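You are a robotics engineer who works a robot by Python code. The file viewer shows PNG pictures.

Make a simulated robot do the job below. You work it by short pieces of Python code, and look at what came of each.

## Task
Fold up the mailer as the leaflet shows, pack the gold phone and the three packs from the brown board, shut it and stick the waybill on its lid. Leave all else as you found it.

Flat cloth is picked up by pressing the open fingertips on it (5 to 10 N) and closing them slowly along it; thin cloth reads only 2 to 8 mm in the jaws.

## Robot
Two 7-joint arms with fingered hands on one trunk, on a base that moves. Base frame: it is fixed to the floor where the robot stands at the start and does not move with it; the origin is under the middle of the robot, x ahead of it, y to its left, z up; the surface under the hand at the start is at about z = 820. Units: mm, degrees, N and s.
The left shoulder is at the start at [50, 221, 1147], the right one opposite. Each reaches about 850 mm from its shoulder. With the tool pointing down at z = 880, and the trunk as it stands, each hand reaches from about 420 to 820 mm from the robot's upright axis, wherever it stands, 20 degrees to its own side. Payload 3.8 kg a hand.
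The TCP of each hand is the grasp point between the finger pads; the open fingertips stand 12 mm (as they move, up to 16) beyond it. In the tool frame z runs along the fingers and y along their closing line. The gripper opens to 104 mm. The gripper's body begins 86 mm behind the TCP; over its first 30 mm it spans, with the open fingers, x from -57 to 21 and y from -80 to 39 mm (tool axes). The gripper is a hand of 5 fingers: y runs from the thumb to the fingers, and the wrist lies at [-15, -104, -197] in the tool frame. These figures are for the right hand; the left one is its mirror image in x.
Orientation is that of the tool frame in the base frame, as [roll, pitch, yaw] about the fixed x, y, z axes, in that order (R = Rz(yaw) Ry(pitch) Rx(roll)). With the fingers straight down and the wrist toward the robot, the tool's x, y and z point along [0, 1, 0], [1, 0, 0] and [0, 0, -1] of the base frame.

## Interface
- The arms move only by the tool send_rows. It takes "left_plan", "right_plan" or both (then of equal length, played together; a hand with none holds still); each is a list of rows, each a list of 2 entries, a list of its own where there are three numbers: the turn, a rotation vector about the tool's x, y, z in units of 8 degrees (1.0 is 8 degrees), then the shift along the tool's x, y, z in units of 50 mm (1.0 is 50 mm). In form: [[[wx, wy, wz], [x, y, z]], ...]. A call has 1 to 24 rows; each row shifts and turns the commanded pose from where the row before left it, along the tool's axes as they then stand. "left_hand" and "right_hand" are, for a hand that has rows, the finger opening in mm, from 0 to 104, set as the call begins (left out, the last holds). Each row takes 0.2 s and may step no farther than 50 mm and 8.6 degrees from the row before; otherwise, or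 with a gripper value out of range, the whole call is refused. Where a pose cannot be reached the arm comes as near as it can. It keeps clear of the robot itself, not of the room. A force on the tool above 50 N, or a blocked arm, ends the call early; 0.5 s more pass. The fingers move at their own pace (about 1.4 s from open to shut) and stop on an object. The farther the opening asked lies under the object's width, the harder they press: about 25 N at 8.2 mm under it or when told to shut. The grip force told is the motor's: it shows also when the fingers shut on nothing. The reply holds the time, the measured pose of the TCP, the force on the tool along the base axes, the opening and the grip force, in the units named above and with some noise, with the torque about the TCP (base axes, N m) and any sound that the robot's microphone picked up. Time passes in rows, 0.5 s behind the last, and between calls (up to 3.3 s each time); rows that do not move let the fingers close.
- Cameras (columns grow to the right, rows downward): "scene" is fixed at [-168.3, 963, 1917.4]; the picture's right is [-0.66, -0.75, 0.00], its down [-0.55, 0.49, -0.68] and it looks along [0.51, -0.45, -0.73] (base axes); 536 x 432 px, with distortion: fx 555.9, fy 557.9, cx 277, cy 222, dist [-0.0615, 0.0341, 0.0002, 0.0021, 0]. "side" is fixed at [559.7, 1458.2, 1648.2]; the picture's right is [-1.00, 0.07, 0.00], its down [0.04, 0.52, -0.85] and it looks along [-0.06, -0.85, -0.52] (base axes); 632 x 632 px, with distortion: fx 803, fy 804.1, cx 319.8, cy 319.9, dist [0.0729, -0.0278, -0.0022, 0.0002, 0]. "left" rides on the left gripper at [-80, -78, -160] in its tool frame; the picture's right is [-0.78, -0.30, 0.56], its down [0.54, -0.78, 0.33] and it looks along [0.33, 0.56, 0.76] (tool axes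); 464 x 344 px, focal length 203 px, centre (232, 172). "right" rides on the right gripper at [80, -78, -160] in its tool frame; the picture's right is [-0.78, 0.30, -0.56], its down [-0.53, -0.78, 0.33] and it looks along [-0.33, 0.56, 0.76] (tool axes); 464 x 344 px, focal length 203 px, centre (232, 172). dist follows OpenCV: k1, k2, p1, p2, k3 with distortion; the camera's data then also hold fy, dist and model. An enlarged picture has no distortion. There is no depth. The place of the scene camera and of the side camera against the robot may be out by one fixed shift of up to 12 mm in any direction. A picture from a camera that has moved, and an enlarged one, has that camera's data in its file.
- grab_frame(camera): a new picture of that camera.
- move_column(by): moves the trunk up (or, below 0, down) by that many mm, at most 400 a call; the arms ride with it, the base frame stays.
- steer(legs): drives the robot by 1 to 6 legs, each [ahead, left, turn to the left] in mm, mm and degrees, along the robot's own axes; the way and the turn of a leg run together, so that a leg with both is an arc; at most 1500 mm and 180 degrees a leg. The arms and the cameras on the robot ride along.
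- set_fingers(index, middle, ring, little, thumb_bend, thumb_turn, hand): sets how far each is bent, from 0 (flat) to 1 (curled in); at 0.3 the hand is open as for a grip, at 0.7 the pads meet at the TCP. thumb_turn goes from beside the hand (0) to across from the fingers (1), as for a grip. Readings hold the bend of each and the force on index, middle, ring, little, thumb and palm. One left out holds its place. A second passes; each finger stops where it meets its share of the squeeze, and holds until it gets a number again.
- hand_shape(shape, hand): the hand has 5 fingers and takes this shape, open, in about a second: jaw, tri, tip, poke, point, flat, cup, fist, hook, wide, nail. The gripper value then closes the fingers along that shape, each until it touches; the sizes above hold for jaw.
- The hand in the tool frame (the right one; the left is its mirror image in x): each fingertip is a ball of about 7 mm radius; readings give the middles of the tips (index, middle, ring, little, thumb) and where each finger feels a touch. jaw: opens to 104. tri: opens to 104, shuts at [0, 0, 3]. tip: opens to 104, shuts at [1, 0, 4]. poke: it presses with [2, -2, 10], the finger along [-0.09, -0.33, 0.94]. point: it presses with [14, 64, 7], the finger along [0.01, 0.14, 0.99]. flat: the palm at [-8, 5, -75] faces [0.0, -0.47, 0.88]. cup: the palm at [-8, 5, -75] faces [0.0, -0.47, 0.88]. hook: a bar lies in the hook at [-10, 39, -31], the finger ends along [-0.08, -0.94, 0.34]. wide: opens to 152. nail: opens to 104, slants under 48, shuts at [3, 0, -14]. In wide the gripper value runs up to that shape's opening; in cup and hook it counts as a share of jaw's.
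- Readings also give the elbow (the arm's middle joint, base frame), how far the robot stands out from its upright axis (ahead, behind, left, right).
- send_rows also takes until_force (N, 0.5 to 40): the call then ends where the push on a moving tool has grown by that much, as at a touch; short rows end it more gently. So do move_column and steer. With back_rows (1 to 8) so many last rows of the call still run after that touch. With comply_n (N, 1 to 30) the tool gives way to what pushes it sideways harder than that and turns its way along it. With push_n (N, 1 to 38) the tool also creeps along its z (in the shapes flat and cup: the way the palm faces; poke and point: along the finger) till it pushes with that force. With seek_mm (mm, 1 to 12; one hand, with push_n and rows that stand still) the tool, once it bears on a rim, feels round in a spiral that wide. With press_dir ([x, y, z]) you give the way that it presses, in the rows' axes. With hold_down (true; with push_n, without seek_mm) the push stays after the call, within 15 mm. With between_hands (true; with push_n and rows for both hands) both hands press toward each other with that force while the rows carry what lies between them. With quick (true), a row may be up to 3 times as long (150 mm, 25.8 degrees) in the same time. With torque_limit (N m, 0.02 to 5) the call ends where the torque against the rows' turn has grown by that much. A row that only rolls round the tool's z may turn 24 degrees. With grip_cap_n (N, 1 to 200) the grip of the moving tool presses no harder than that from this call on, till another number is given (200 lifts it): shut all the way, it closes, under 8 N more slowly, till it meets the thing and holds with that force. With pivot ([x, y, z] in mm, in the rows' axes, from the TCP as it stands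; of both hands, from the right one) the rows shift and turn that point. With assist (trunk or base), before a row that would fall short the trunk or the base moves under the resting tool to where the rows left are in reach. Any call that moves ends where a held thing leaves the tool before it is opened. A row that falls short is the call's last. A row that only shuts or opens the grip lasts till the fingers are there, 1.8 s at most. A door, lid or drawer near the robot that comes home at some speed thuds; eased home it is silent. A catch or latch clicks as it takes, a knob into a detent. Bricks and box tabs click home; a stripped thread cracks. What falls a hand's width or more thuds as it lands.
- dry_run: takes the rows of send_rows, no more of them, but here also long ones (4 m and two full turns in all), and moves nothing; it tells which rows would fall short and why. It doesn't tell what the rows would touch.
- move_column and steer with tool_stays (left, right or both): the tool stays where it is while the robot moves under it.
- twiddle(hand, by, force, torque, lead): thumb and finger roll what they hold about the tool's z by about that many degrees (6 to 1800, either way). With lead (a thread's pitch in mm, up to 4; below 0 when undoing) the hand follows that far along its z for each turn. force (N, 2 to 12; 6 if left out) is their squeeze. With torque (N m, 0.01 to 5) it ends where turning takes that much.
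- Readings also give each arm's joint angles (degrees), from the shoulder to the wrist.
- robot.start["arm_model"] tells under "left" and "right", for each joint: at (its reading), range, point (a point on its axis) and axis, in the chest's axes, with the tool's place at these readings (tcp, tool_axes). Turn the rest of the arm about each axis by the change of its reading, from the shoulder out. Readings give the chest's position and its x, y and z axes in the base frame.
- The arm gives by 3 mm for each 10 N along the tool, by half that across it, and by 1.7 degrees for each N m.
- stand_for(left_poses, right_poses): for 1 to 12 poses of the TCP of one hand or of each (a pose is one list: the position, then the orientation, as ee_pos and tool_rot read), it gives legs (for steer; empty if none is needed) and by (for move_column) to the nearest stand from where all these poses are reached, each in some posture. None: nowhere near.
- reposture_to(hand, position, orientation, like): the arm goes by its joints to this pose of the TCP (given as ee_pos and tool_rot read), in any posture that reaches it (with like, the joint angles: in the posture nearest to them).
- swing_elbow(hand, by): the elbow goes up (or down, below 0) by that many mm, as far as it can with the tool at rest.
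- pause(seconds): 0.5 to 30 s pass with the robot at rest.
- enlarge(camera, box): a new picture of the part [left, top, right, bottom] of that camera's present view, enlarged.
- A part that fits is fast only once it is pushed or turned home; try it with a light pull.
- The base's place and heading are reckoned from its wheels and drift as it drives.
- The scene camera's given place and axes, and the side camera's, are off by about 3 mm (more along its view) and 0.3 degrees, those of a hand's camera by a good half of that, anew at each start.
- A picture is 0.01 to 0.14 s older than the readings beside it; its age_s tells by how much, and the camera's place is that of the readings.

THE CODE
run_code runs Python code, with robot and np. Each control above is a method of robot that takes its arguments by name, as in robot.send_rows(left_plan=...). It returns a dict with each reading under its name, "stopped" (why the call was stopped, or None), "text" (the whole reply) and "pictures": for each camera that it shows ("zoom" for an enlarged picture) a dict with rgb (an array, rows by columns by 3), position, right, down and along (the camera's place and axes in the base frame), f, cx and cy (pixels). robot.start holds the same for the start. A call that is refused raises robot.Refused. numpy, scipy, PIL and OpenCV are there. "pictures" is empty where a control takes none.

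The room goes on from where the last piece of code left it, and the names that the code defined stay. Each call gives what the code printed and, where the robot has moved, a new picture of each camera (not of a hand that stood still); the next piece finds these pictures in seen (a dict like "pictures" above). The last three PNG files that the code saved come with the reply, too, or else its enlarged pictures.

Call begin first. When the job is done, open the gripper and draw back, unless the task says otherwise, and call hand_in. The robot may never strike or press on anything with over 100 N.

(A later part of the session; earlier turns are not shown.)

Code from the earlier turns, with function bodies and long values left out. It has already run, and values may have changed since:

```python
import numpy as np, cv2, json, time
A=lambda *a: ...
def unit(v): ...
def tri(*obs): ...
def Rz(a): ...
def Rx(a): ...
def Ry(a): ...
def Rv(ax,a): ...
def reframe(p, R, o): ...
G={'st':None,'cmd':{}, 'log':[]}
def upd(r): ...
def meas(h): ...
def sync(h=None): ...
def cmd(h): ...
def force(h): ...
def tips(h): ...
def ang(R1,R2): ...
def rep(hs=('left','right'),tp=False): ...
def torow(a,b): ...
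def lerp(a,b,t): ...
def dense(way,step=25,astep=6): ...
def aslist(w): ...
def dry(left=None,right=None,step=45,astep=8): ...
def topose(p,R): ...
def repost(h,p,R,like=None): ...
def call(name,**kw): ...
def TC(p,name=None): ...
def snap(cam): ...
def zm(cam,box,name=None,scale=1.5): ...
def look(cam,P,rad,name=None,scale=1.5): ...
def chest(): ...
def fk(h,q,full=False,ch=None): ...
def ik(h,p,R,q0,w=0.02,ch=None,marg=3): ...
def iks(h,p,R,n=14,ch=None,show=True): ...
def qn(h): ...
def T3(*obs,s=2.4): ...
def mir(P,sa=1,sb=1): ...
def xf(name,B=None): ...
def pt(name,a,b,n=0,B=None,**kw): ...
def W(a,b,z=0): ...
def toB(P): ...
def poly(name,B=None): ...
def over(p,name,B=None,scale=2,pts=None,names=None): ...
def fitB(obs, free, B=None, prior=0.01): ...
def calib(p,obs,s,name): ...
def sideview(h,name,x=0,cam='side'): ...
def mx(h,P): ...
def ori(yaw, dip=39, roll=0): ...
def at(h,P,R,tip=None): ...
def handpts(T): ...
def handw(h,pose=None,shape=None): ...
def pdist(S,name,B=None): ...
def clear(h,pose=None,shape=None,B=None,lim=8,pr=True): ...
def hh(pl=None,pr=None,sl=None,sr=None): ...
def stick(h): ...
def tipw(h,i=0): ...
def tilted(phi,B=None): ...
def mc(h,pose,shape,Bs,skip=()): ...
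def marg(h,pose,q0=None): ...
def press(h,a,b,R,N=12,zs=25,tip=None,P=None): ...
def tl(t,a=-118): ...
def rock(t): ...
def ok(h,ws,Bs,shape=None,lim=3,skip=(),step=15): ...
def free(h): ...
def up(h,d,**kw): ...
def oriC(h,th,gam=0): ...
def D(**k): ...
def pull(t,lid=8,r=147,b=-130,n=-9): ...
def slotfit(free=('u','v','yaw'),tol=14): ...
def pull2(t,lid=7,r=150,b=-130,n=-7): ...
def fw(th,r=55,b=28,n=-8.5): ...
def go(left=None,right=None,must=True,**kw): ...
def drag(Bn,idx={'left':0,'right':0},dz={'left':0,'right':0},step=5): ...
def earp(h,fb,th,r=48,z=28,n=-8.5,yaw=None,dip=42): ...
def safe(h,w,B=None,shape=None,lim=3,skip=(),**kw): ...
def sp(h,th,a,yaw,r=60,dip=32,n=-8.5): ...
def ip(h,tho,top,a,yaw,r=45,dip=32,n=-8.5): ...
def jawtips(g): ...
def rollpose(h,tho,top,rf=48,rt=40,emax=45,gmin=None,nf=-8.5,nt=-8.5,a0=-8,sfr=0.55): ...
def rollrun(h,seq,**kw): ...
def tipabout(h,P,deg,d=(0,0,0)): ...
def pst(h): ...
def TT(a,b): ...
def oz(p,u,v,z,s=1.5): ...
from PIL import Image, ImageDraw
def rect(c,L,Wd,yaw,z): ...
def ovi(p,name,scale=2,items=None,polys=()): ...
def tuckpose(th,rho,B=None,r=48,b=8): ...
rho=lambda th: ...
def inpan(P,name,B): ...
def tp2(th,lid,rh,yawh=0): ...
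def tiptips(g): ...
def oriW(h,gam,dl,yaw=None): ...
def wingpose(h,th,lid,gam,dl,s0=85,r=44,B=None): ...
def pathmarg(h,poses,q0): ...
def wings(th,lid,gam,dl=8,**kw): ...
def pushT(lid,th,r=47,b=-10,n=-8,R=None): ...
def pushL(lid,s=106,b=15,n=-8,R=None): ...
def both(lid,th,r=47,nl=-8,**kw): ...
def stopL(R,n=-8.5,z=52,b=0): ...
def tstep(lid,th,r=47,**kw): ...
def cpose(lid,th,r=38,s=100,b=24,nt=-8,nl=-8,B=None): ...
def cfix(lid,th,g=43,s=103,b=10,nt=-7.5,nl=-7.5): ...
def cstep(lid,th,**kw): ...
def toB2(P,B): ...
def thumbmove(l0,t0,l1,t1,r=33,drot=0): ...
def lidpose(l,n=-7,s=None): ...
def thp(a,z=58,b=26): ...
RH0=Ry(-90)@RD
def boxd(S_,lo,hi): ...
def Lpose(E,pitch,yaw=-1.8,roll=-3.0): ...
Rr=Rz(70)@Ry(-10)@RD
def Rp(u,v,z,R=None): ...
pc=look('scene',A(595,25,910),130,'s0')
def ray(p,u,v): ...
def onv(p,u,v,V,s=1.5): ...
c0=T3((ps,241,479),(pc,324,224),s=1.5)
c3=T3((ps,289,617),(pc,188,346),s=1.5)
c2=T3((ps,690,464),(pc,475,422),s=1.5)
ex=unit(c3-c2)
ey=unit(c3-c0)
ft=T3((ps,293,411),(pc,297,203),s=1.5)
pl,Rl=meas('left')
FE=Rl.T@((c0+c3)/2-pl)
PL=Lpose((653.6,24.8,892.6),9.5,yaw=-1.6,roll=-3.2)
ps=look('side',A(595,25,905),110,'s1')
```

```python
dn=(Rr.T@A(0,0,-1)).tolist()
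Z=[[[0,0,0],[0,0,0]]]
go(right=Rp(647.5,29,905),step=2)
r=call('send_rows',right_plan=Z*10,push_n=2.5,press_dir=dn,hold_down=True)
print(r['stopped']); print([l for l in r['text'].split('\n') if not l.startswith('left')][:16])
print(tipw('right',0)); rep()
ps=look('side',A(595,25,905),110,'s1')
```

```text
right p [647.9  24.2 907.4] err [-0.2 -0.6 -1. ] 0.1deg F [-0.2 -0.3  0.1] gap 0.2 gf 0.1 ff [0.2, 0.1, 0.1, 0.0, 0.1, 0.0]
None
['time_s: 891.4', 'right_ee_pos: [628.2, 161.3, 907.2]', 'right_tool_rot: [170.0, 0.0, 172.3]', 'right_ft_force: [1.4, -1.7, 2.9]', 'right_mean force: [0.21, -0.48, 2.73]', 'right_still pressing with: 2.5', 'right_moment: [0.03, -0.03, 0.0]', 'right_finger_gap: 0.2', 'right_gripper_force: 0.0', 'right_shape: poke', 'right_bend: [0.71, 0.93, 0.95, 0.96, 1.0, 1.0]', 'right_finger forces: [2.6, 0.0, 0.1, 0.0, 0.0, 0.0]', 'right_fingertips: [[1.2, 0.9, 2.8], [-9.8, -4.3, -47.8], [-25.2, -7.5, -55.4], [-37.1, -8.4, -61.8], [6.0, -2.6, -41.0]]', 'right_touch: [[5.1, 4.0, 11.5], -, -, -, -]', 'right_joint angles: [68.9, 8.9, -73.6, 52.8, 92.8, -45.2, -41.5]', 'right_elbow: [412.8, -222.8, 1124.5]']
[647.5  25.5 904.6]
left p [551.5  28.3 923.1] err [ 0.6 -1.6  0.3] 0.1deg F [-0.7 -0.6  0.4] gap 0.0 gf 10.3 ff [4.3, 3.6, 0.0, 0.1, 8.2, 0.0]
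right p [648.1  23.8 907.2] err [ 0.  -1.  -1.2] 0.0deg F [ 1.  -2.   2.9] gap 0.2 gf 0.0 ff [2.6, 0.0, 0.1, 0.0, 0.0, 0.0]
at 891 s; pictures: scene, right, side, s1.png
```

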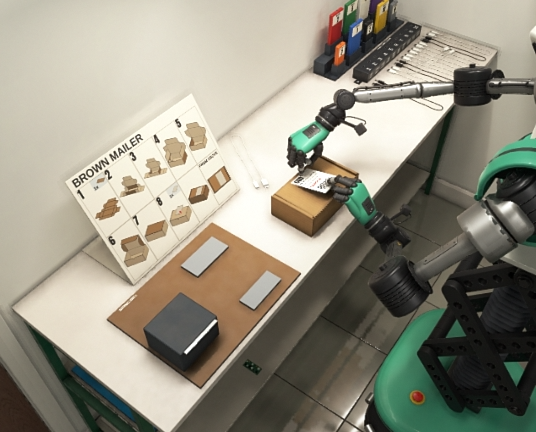

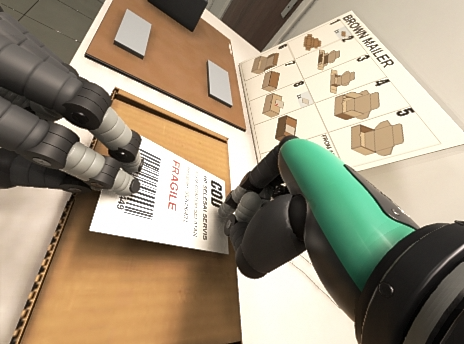

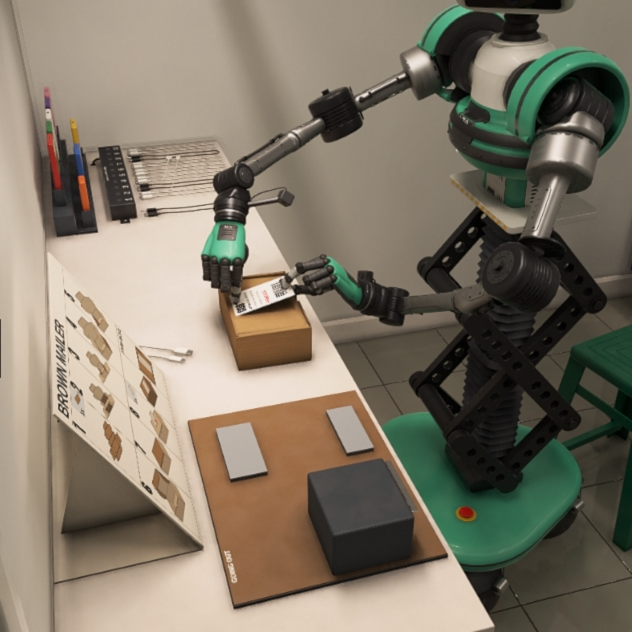

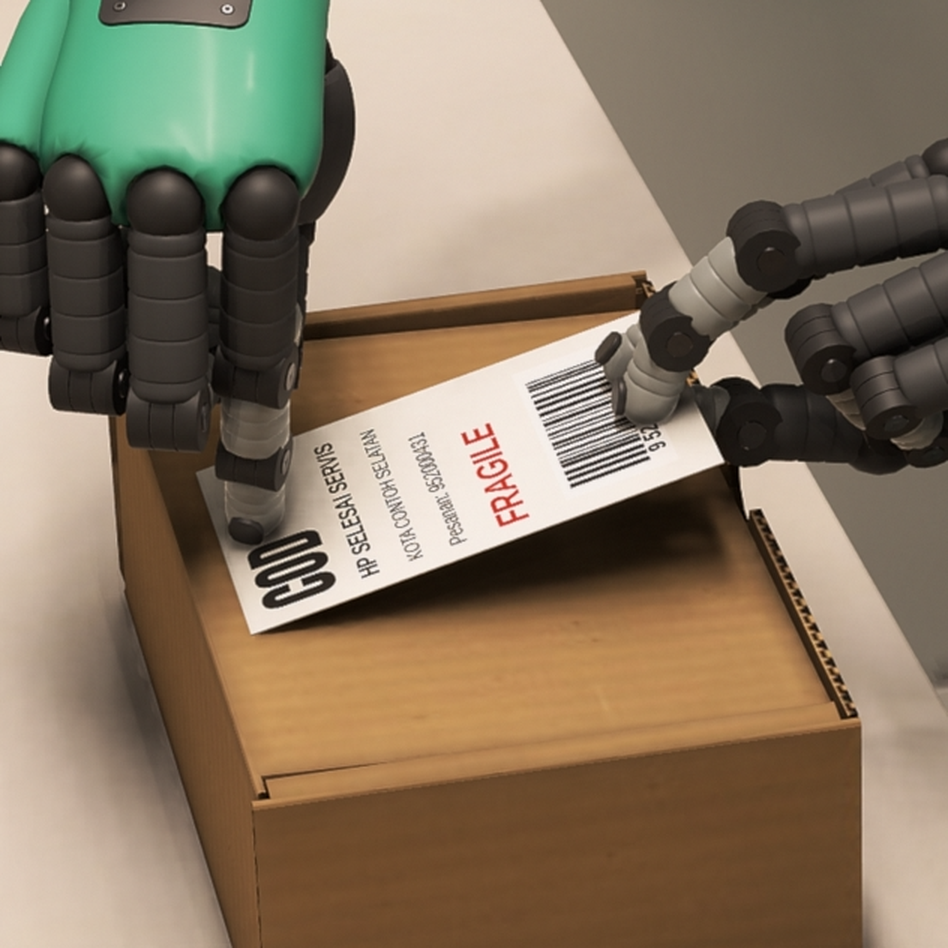

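```python
r=call('set_fingers',index=0.61,middle=0.61,thumb_bend=0.685,hand='left')
print(r['stopped']); print([l for l in r['text'].split('\n') if any(k in l for k in ('force','bend','tips','still','ee_pos'))])
ps=look('side',A(595,25,905),110,'s1')
```

```text
None
['left_ee_pos: [532.7, 145.0, 923.1]', 'left_ft_force: [0.7, 0.6, 0.0]', 'left_mean force: [-0.16, 0.01, -0.04]', 'left_gripper_force: 0.9', 'left_bend: [0.61, 0.64, 1.0, 1.0, 0.67, 1.0]', 'left_finger forces: [0.1, 0.0, 0.0, 0.0, 0.2, 0.1]', 'left_fingertips: [[-10.4, 11.2, 7.0], [5.8, 14.3, 4.7], [26.7, -5.2, -64.7], [37.1, -5.3, -70.0], [0.2, -10.9, 2.3]]', 'right_ee_pos: [627.4, 161.5, 907.0]', 'right_ft_force: [0.0, 1.7, 2.7]', 'right_mean force: [1.02, -0.73, 2.52]', 'right_still pressing with: 2.5', 'right_gripper_force: 0.1', 'right_bend: [0.7, 0.93, 0.95, 0.96, 1.0, 1.0]', 'right_finger forces: [2.3, 0.0, 0.0, 0.0, 0.0, 0.0]', 'right_fingertips: [[2.0, 3.3, 3.8], [-9.8, -4.3, -47.8], [-25.2, -7.5, -55.4], [-37.1, -8.4, -61.8], [6.0, -2.6, -41.0]]']
at 893 s; pictures: scene, left, side, s1.png
```

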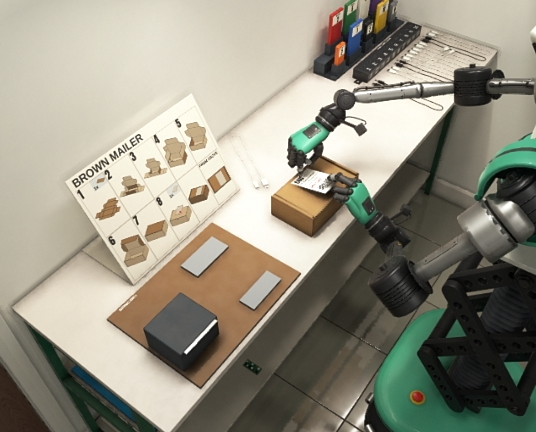

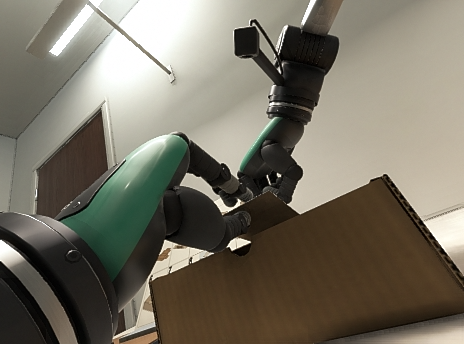

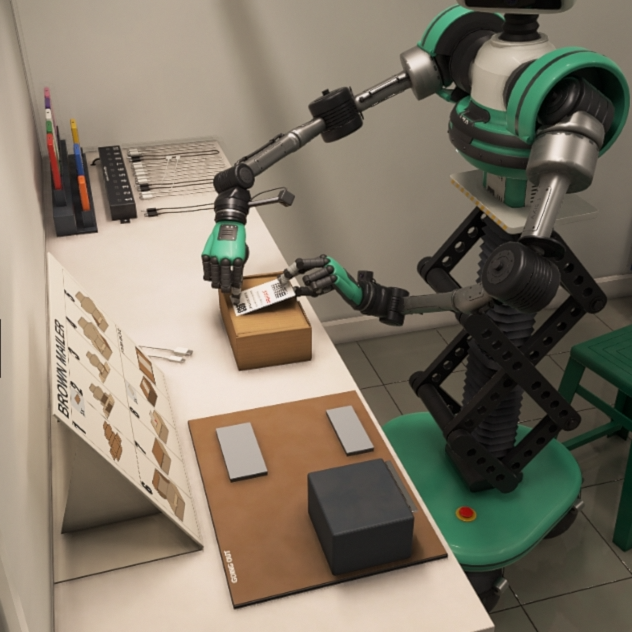

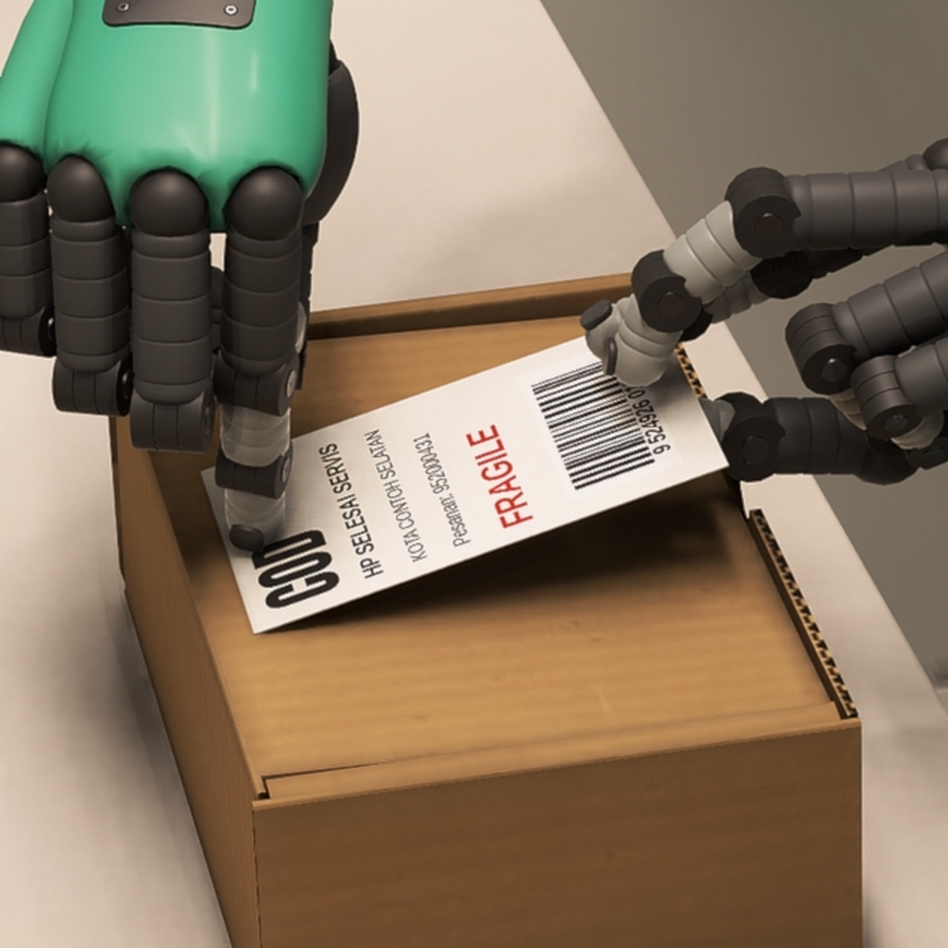

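```python
sync('left'); pl,Rl=meas('left')
r=go(left=[(pl+A(-16,0,0.5),Rl),(pl+A(-32,0,0),Rl)],step=1.8)
print(r['stopped']); print([l for l in r['text'].split('\n') if any(k in l for k in ('force','still','ee_pos','sound','heard'))])
ps=look('side',A(595,25,905),110,'s1')
Image.fromarray(snap('right')['rgb']).resize((928,688),Image.BICUBIC).save('r0.png')
```

```text
left p [520.4  30.3 922.9] err [ 1.   2.1 -0.2] 0.1deg F [-0.1 -1.   0.4] gap 20.2 gf 0.1 ff [0.1, 0.0, 0.0, 0.0, 0.1, 0.0]
None
['left_ee_pos: [502.0, 140.5, 922.9]', 'left_ft_force: [0.1, -1.0, 0.4]', 'left_gripper_force: 0.1', 'left_finger forces: [0.1, 0.0, 0.0, 0.0, 0.1, 0.0]', 'right_ee_pos: [627.9, 161.4, 903.3]', 'right_ft_force: [-0.3, 1.2, 4.0]', 'right_still pressing with: 2.5', 'right_gripper_force: 0.0', 'right_finger forces: [3.1, 0.1, 0.0, 0.0, 0.0, 0.1]']
at 897 s; pictures: scene, left, side, s1.png, r0.png
```

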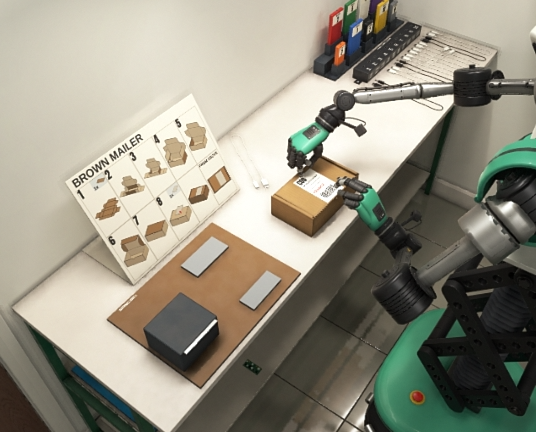

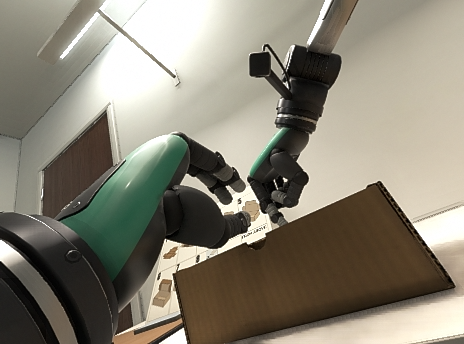

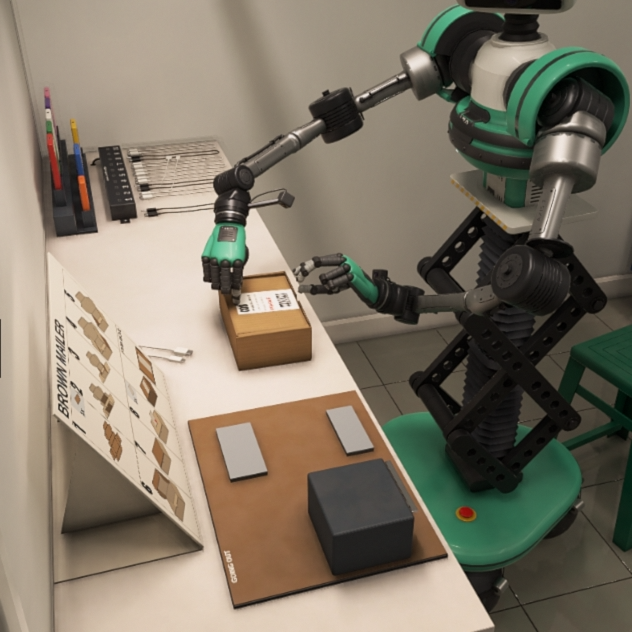

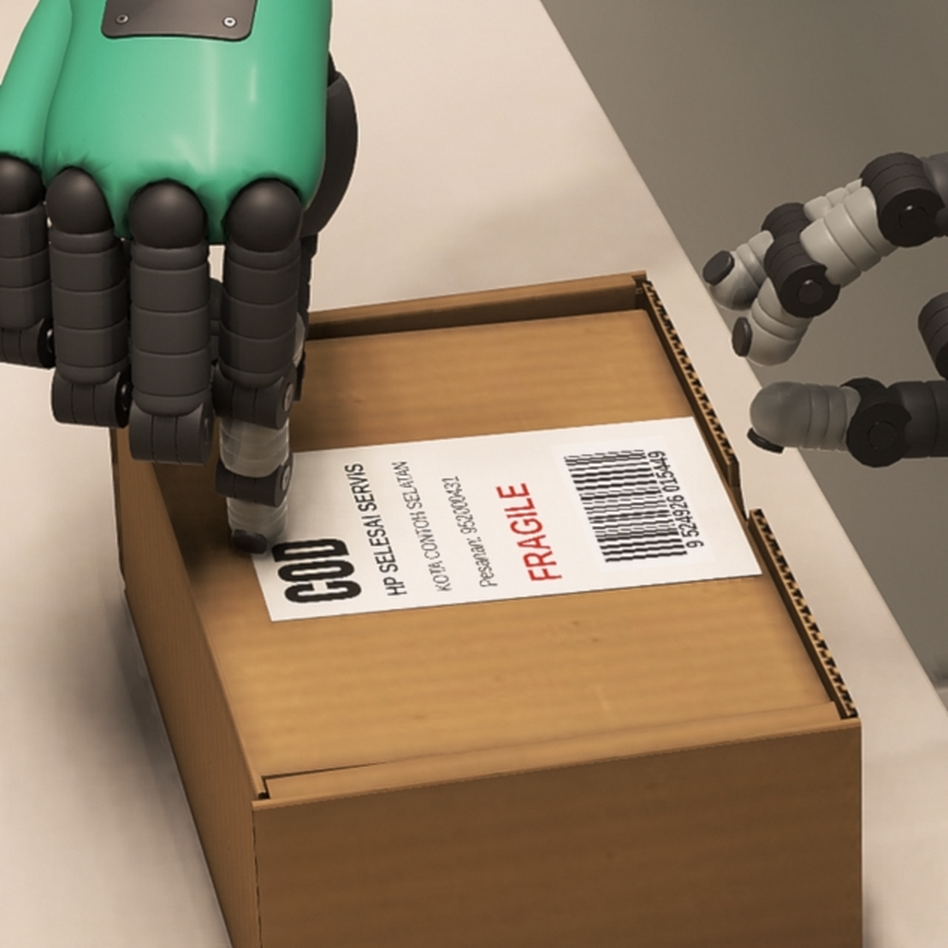

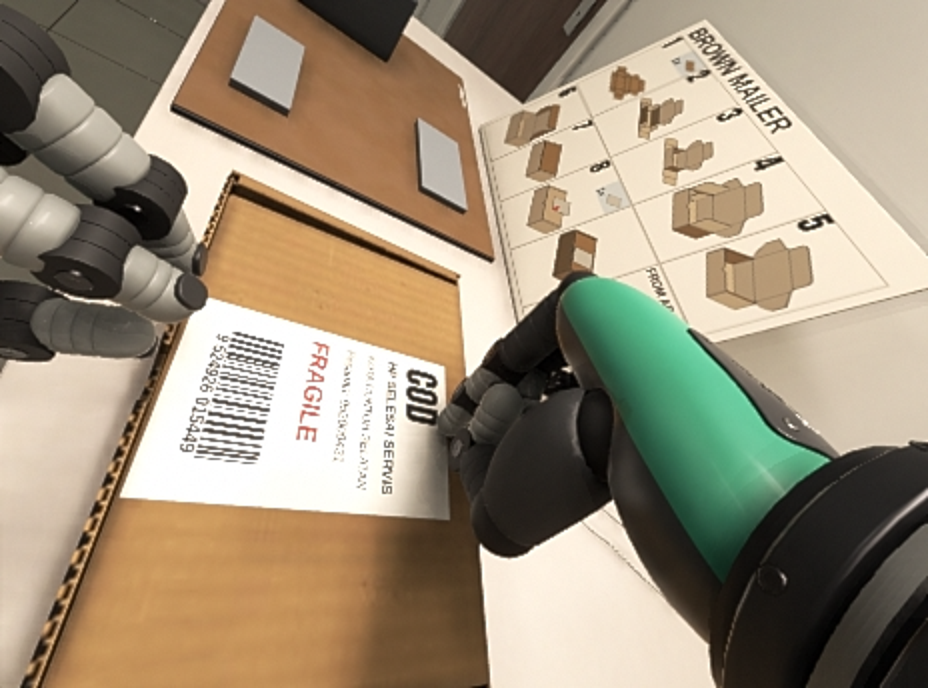

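```python
sync(); 
go(right=Rp(647,26,935),step=6)
pl,Rl=meas('left')
go(left=(pl+A(-40,60,25),Rl),step=15)
ps=look('side',A(595,25,895),110,'s1'); pc=look('scene',A(595,25,895),120,'s0')
pr=snap('right'); Image.fromarray(pr['rgb']).resize((928,688),Image.BICUBIC).save('r0.png')
```

```text
right p [646.7  22.7 938.6] err [-0.9  0.9  0.2] 0.6deg F [ 0.4 -0.2  0.1] gap 0.2 gf 0.1 ff [0.0, 0.0, 0.0, 0.1, 0.1, 0.0]
left p [481.4  89.2 946.3] err [ 0.7 -1.1 -1.6] 0.1deg F [-0.4 -0.  -0.8] gap 20.2 gf 0.0 ff [0.1, 0.0, 0.0, 0.0, 0.0, 0.0]
at 900 s; pictures: scene, right, left, side, s1.png, s0.png, r0.png
```

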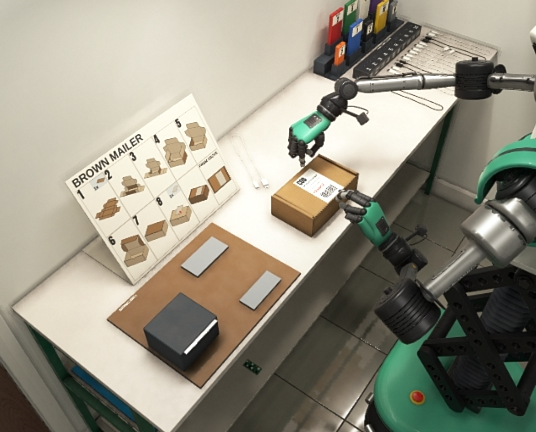

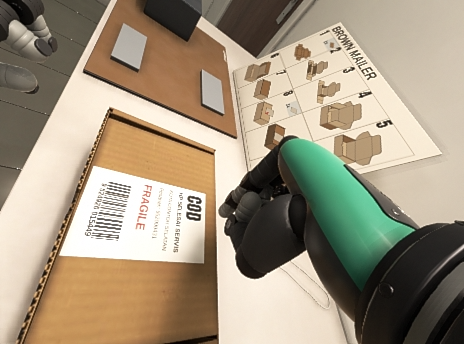

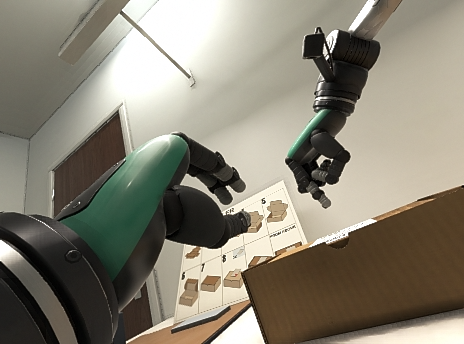

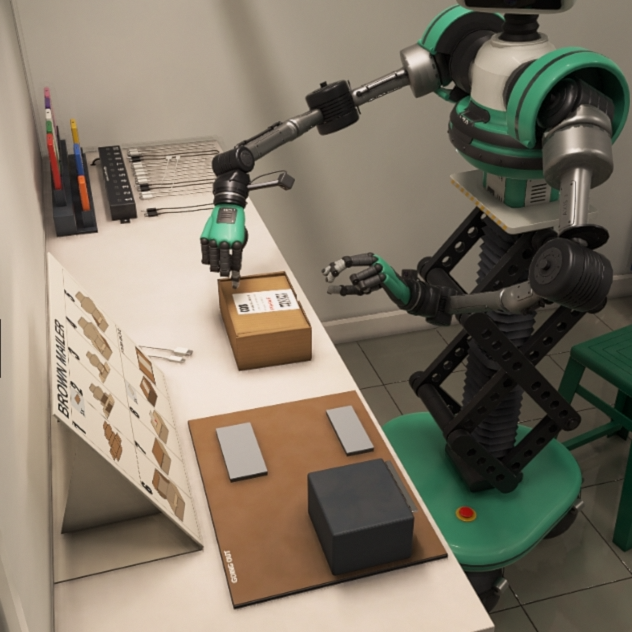

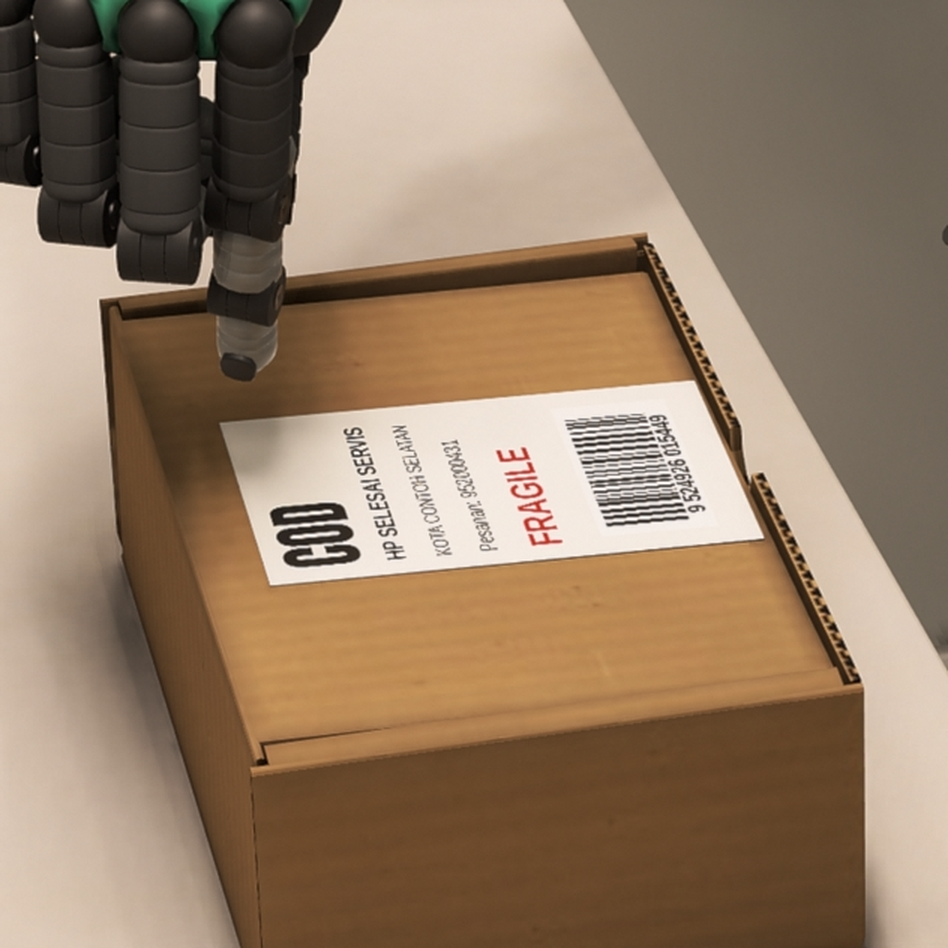

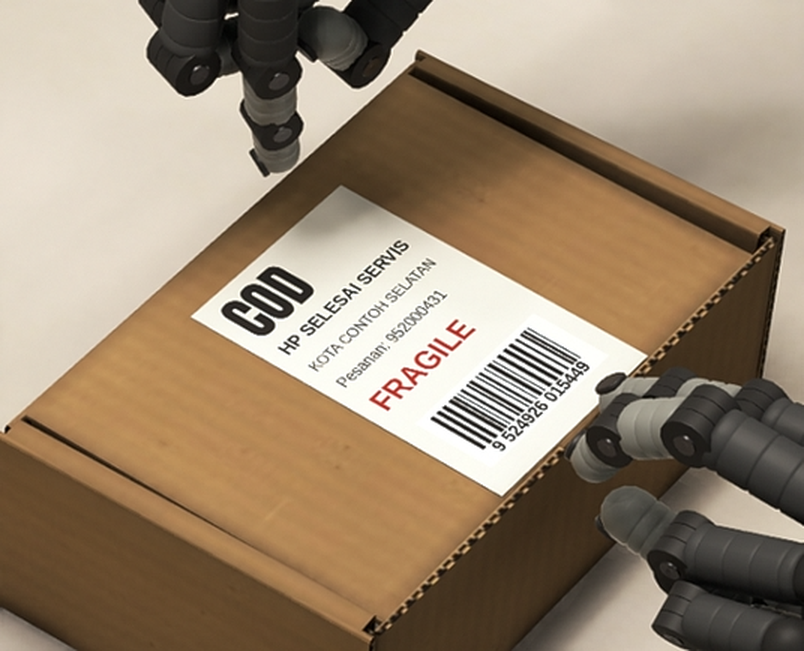

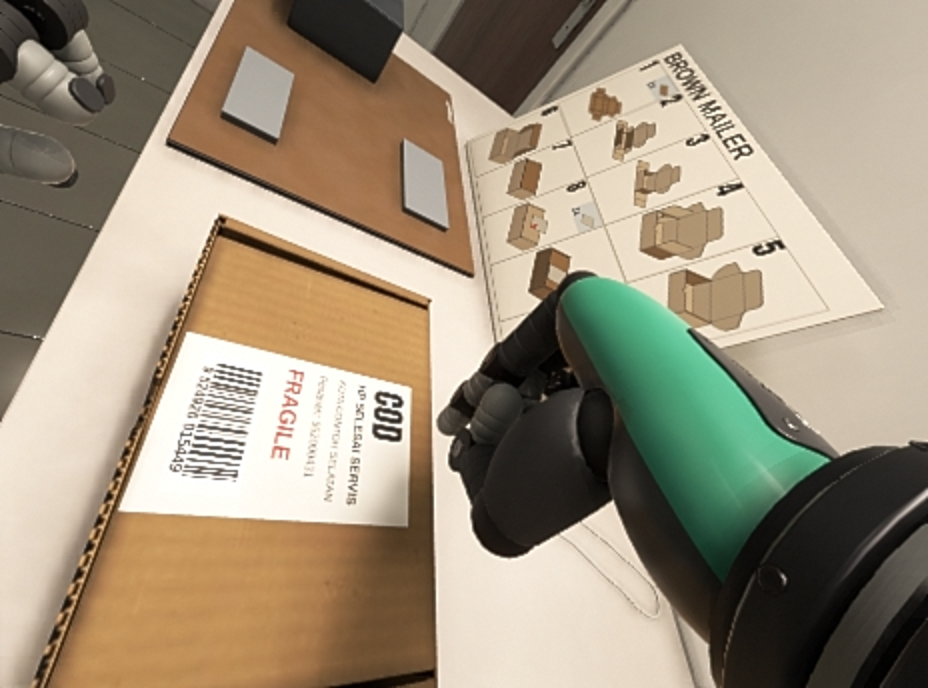

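```python
for a,b in [((219,422),(341,185)),((269,586),(190,317)),((764,539),(502,496)),((696,381),(645,355))]:
    T3((ps,*a),(pc,*b),s=1.5)
go(right=[Rp(592,26,925),Rp(592,26,904)],step=10,quiet=True)
def ffR(r=None):
    return G['st']['right_finger forces'] if 'right_finger forces' in G['st'] else None
print([k for k in G['st'].keys()])
rep(('right',)); print(tipw('right',0))
```

```text
[646.5 -17.9 893.8] [0.1, 0.1]
[649.6  58.1 893.5] [0.2, 0.2]
[535.1  62.6 889.8] [0.1, 0.1]
[532.4 -11.5 891.1] [0.3, 0.3]
['stopped', 'text', 'time_s', 'left_ee_pos', 'left_tool_rot', 'left_ft_force', 'left_moment', 'left_finger_gap', 'left_gripper_force', 'left_shape', 'left_bend', 'left_finger forces', 'left_fingertips', 'left_joint angles', 'left_elbow', 'right_ee_pos', 'right_tool_rot', 'right_ft_force', 'right_moment', 'right_finger_gap', 'right_gripper_force', 'right_shape', 'right_bend', 'right_finger forces', 'right_fingertips', 'right_joint angles', 'right_elbow', 'trunk travel left (down, up)', 'robot x, y, heading', 'stands out', 'chest position', 'chest axes', 'arm_model', 'stops so far', 'stopped in leg 2', "left joints allow a turn about the tool's z of", 'left_touch', 'stopped in row 8 (left hand)', "right joints allow a turn about the tool's z of", 'left_mean force', 'right_mean force', 'right_touch', 'stopped in row 7 (right hand)', 'right_still pressing with', 'left_still pressing with', 'stopped in row 10 (left hand)', 'left hand out of reach, approached as far as the arm can', 'stopped in row 11 (left hand)', 'stopped in row 5 (right hand)', 'stopped in row 6 (left hand)', 'stopped in row 5 (left hand)', 'heard', 'stopped in row 9 (left hand)']
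right p [592.5  20.5 906.4] err [-0.1 -1.3 -1. ] 0.5deg F [-0.3  0.9  0. ] gap 0.2 gf 0.1 ff [0.0, 0.1, 0.0, 0.0, 0.0, 0.0]
[590.8  21.3 902.7]
at 902 s; pictures: scene, right, side
```

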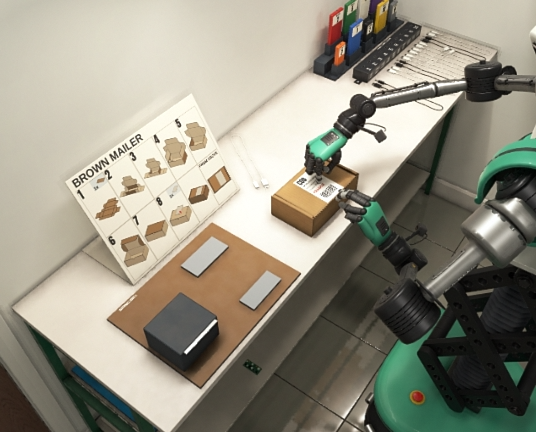

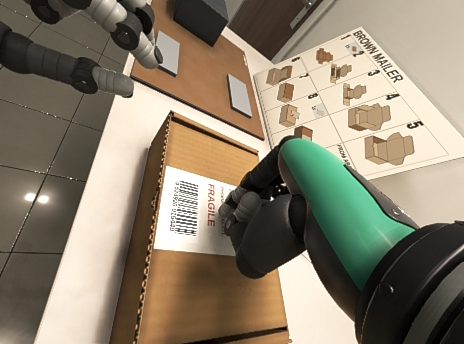

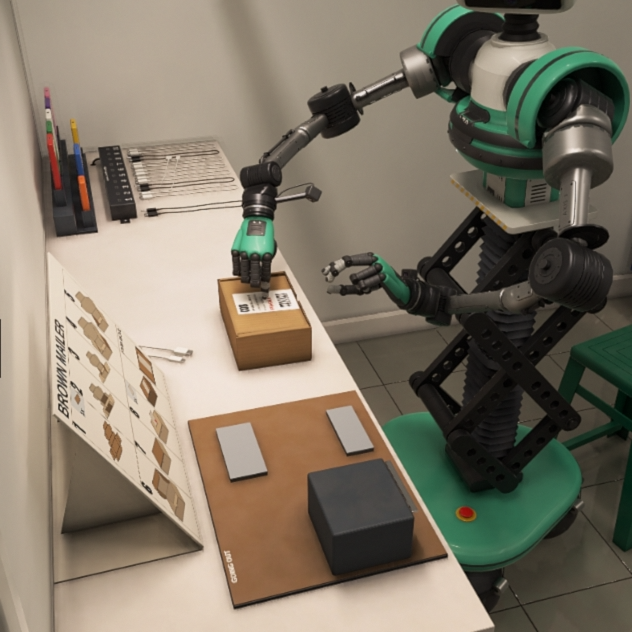

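```python
def rel(h,d,n=1,**kw):
    p,R=meas(h); d=(R.T@A(*d))/50/n
    r=call('send_rows',**{h+'_plan':[[[0,0,0],d.tolist()]]*n},**kw); return r
rel('right',(1,4,0),2)
for i in range(10):
    r=rel('right',(0,0,-0.7))
    f=r['right_finger forces'][0]; print(tipw('right',0),f)
    if f>=0.5: break
ps=look('side',A(595,25,895),110,'s1')
```

```text
[592.4  27.3 903.7] 0.1
[593.1  24.2 900.7] 0.0
[593.4  24.  900.3] 0.0
[592.8  25.3 899.9] 0.0
[592.5  26.1 898.3] 0.0
[592.9  25.8 898. ] 0.1
[592.2  25.3 898.8] 0.1
[592.6  24.8 898. ] 0.5
at 906 s; pictures: scene, right, side, s1.png
```

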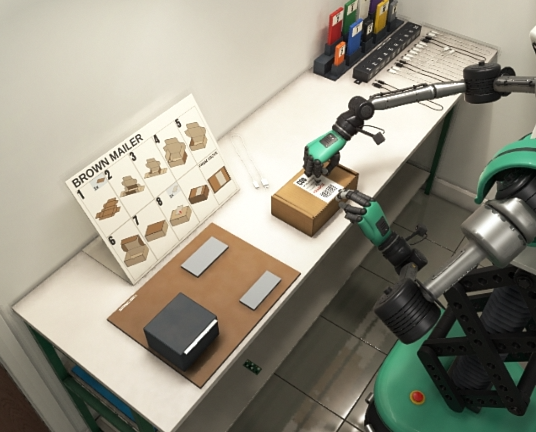

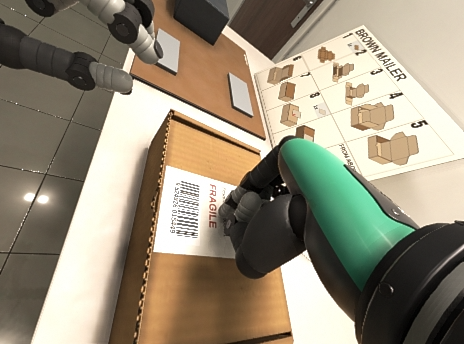

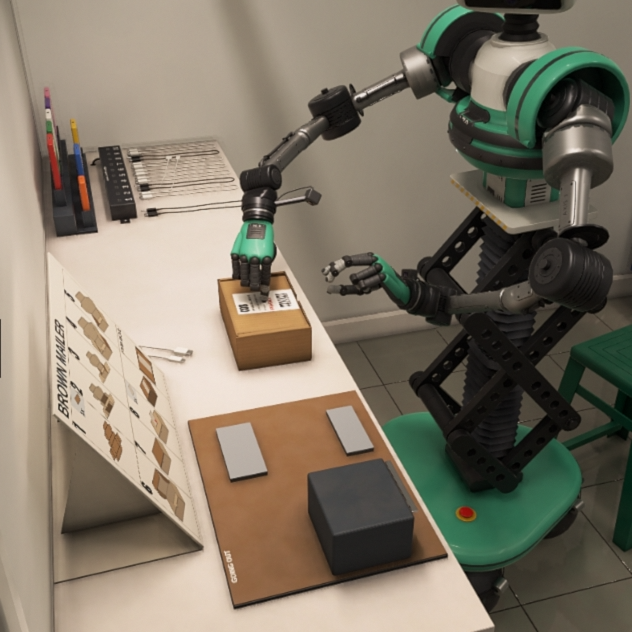

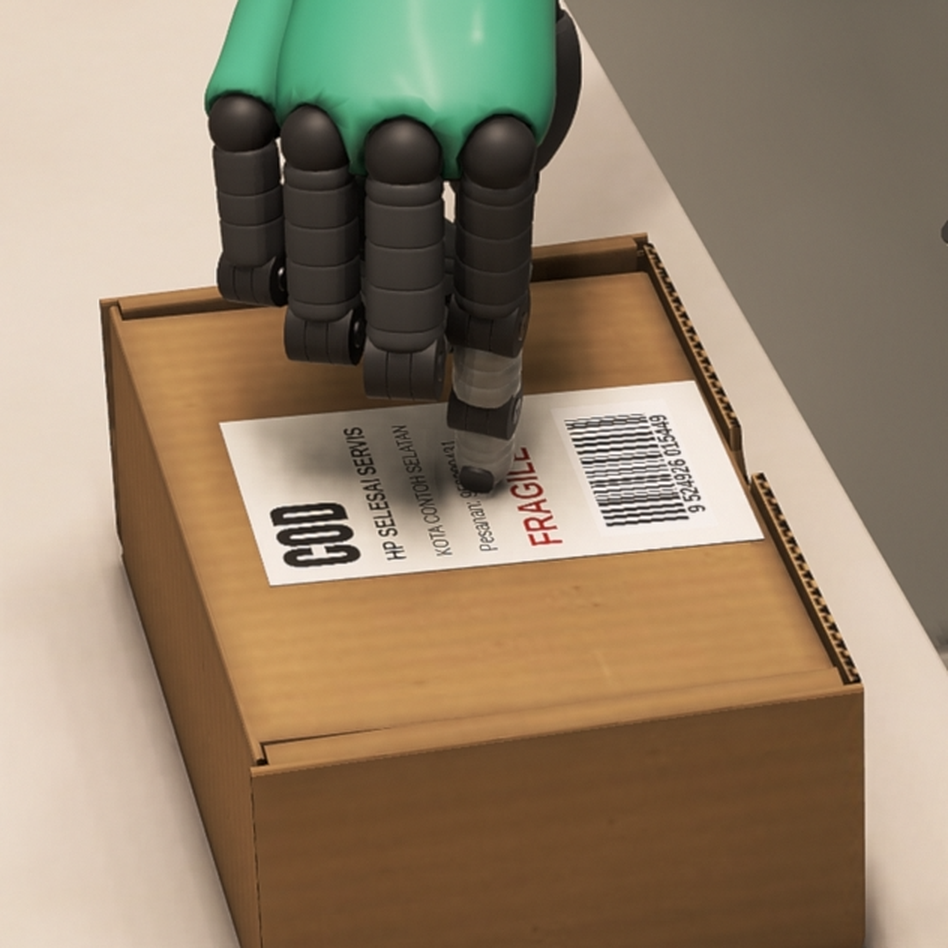

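```python
for i in range(2):
    r=rel('right',(3,0.8,-0.3),3)
    print(tipw('right',0),r['right_finger forces'][0],force('right'))
ps=look('side',A(595,25,895),110,'s1')
```

```text
[594.8  27.3 899.7] 2.5 [-0.6  0.2  2. ]
[598.5  28.6 899.5] 2.8 [-0.3 -0.3  2.5]
at 908 s; pictures: scene, right, side, s1.png
```

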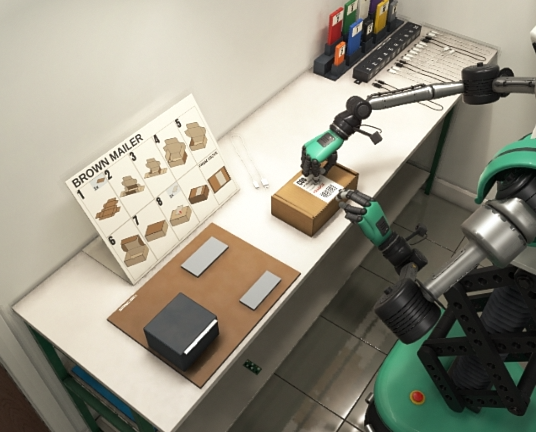

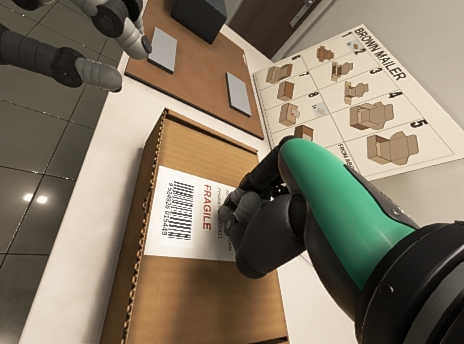

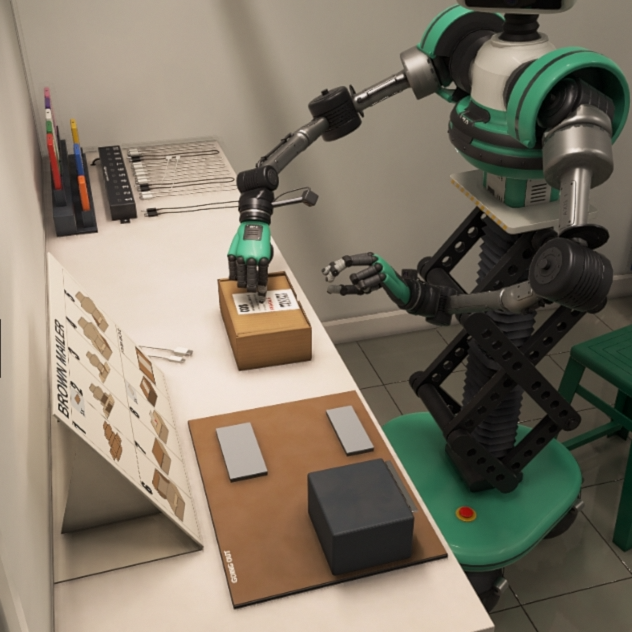

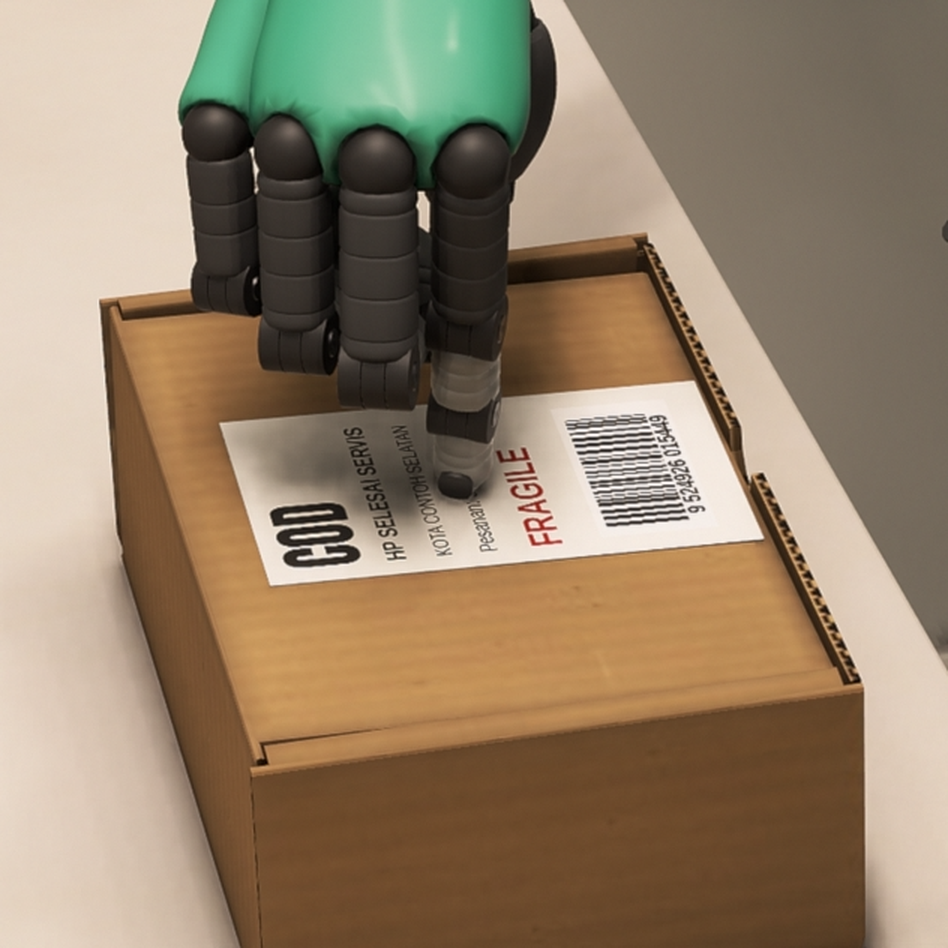

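```python
sync()
go(right=[Rp(598,28,930),Rp(590,0,990)],step=12,quiet=True)
pl,Rl=meas('left')
w=(A(480,230,965),Ry(10)@RH0); print(dry(left=w)[:30]); go(left=w,step=25)
stick('right'); sync('right')
rep(('right',),True)
print(G['st']['right_fingertips'])
for dip in (39,55,65):
    R=ori(30,dip); T=np.array(G['st']['right_fingertips'])
    print(dip,np.round(R@A(0,0,1),2),[(round(float((R@(t-T[0]))[2]))) for t in T], 'cam',R@(A(80,-78,-160)-T[0]),'body',R@(A(0,-52,-100)-T[0]))
    w=[at('right',A(570,10,960),R),at('right',A(597,28,900),R)]
    print(dry(right=w)[:30],pathmarg('right',w,qn('right'))[0])
```

```text
every row is in reach
left fin
left p [480.6 229.  966.4] err [ 0.6 -1.   1.4] 0.2deg F [ 0.5 -0.8  0. ] gap 20.2 gf 0.0 ff [0.0, 0.1, 0.1, 0.1, 0.0, 0.0]
right p [593.   -3.5 990.9] err [0. 0. 0.] 0.0deg F [ 0.   0.2 -0.1] gap 35.6 gf 0.1 ff [0.0, 0.0, 0.0, 0.0, 0.0, 0.1]
   tips [[609.0, 69.8, 1010.6], [596.6, -22.4, 1046.0], [608.8, -31.4, 1049.9], [620.7, -36.3, 1053.7], [584.9, 27.0, 1022.4]]
   q [73.5, 25.1, -74.4, 82.8, 86.0, -49.6, -20.0] elbow [ 347.4 -389.8 1149.4]
[[10.2, 76.6, -6.9], [-9.8, -7.0, -57.1], [-24.3, -10.5, -61.7], [-37.2, -10.4, -65.6], [18.1, 30.8, -26.7]]
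39 [ 0.  0. -1.] [0, 50, 55, 59, 20] cam [-168.8  -16.9  153.1] body [-106.3  -73.1   93.1]
every row is in reach
right fi 30.0
55 [-0.2 -0.1 -1. ] [0, 71, 77, 80, 32] cam [-127.1    7.2  189.8] body [-79.7 -57.8 124.9]
every row is in reach
right fi 35.0
65 [-0.4 -0.2 -0.9] [0, 82, 87, 91, 38] cam [-97.1  24.5 205.4] body [-59.7 -46.2 140.1]
every row is in reach
right fi 31.0
at 915 s; pictures: scene, right, left, side
```

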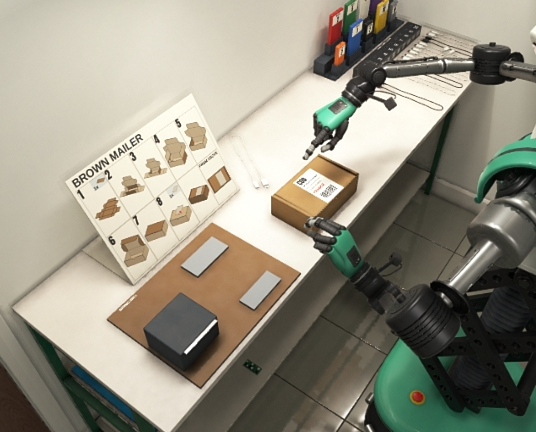

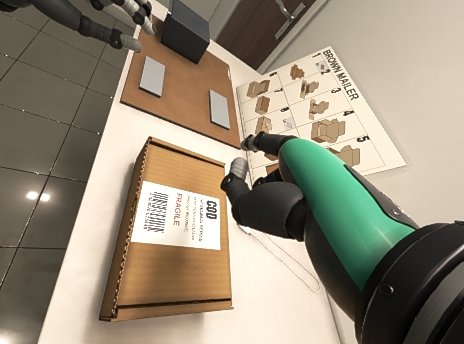

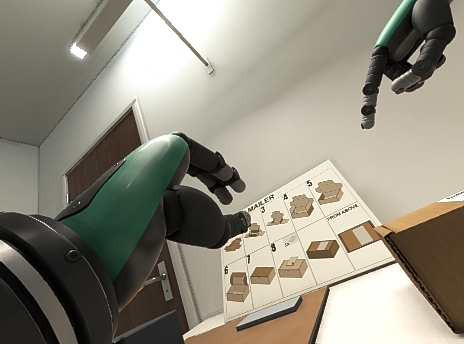

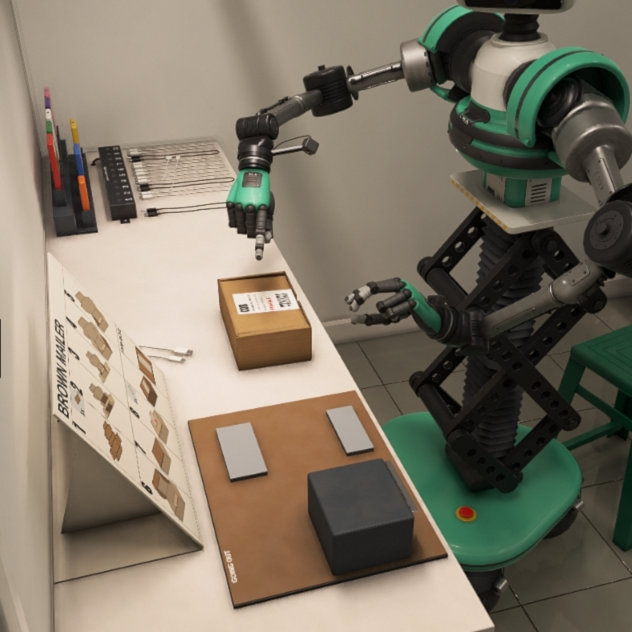

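```python
r=call('pause',seconds=1.0); T=np.array(G['st']['right_fingertips']); print(T, G['st']['right_bend'])
RS=ori(20,56)
print([(round(float((RS@(t-T[0]))[2]))) for t in T])
def Sp(u,v,z,R=None):
    R=RS if R is None else R
    return (A(u,v,z)-R@T[0],R)
w=[Sp(592,27,975),Sp(592,27,906)]
print(dry(right=w)[:30])
go(right=w,step=14)
print(tipw('right',0))
ps=look('side',A(595,25,895),110,'s1')
```

```text
[[ 12.2  97.  -24.8]
 [ -9.8  -7.  -57.1]
 [-24.3 -10.5 -61.7]
 [-37.2 -10.4 -65.6]
 [ 18.1  30.8 -26.7]] [0.0, 1.0, 1.0, 1.0, 0.99, 0.87]
[0, 61, 67, 70, 21]
every row is in reach
right fi
right p [500.1 -18.4 912. ] err [-2.1  0.3  1.4] 0.3deg F [-0.2  0.6 -0.5] gap 51.0 gf 0.1 ff [0.1, 0.0, 0.1, 0.0, 0.0, 0.0]
[589.7  27.6 907.3]
at 920 s; pictures: scene, right, side, s1.png
```

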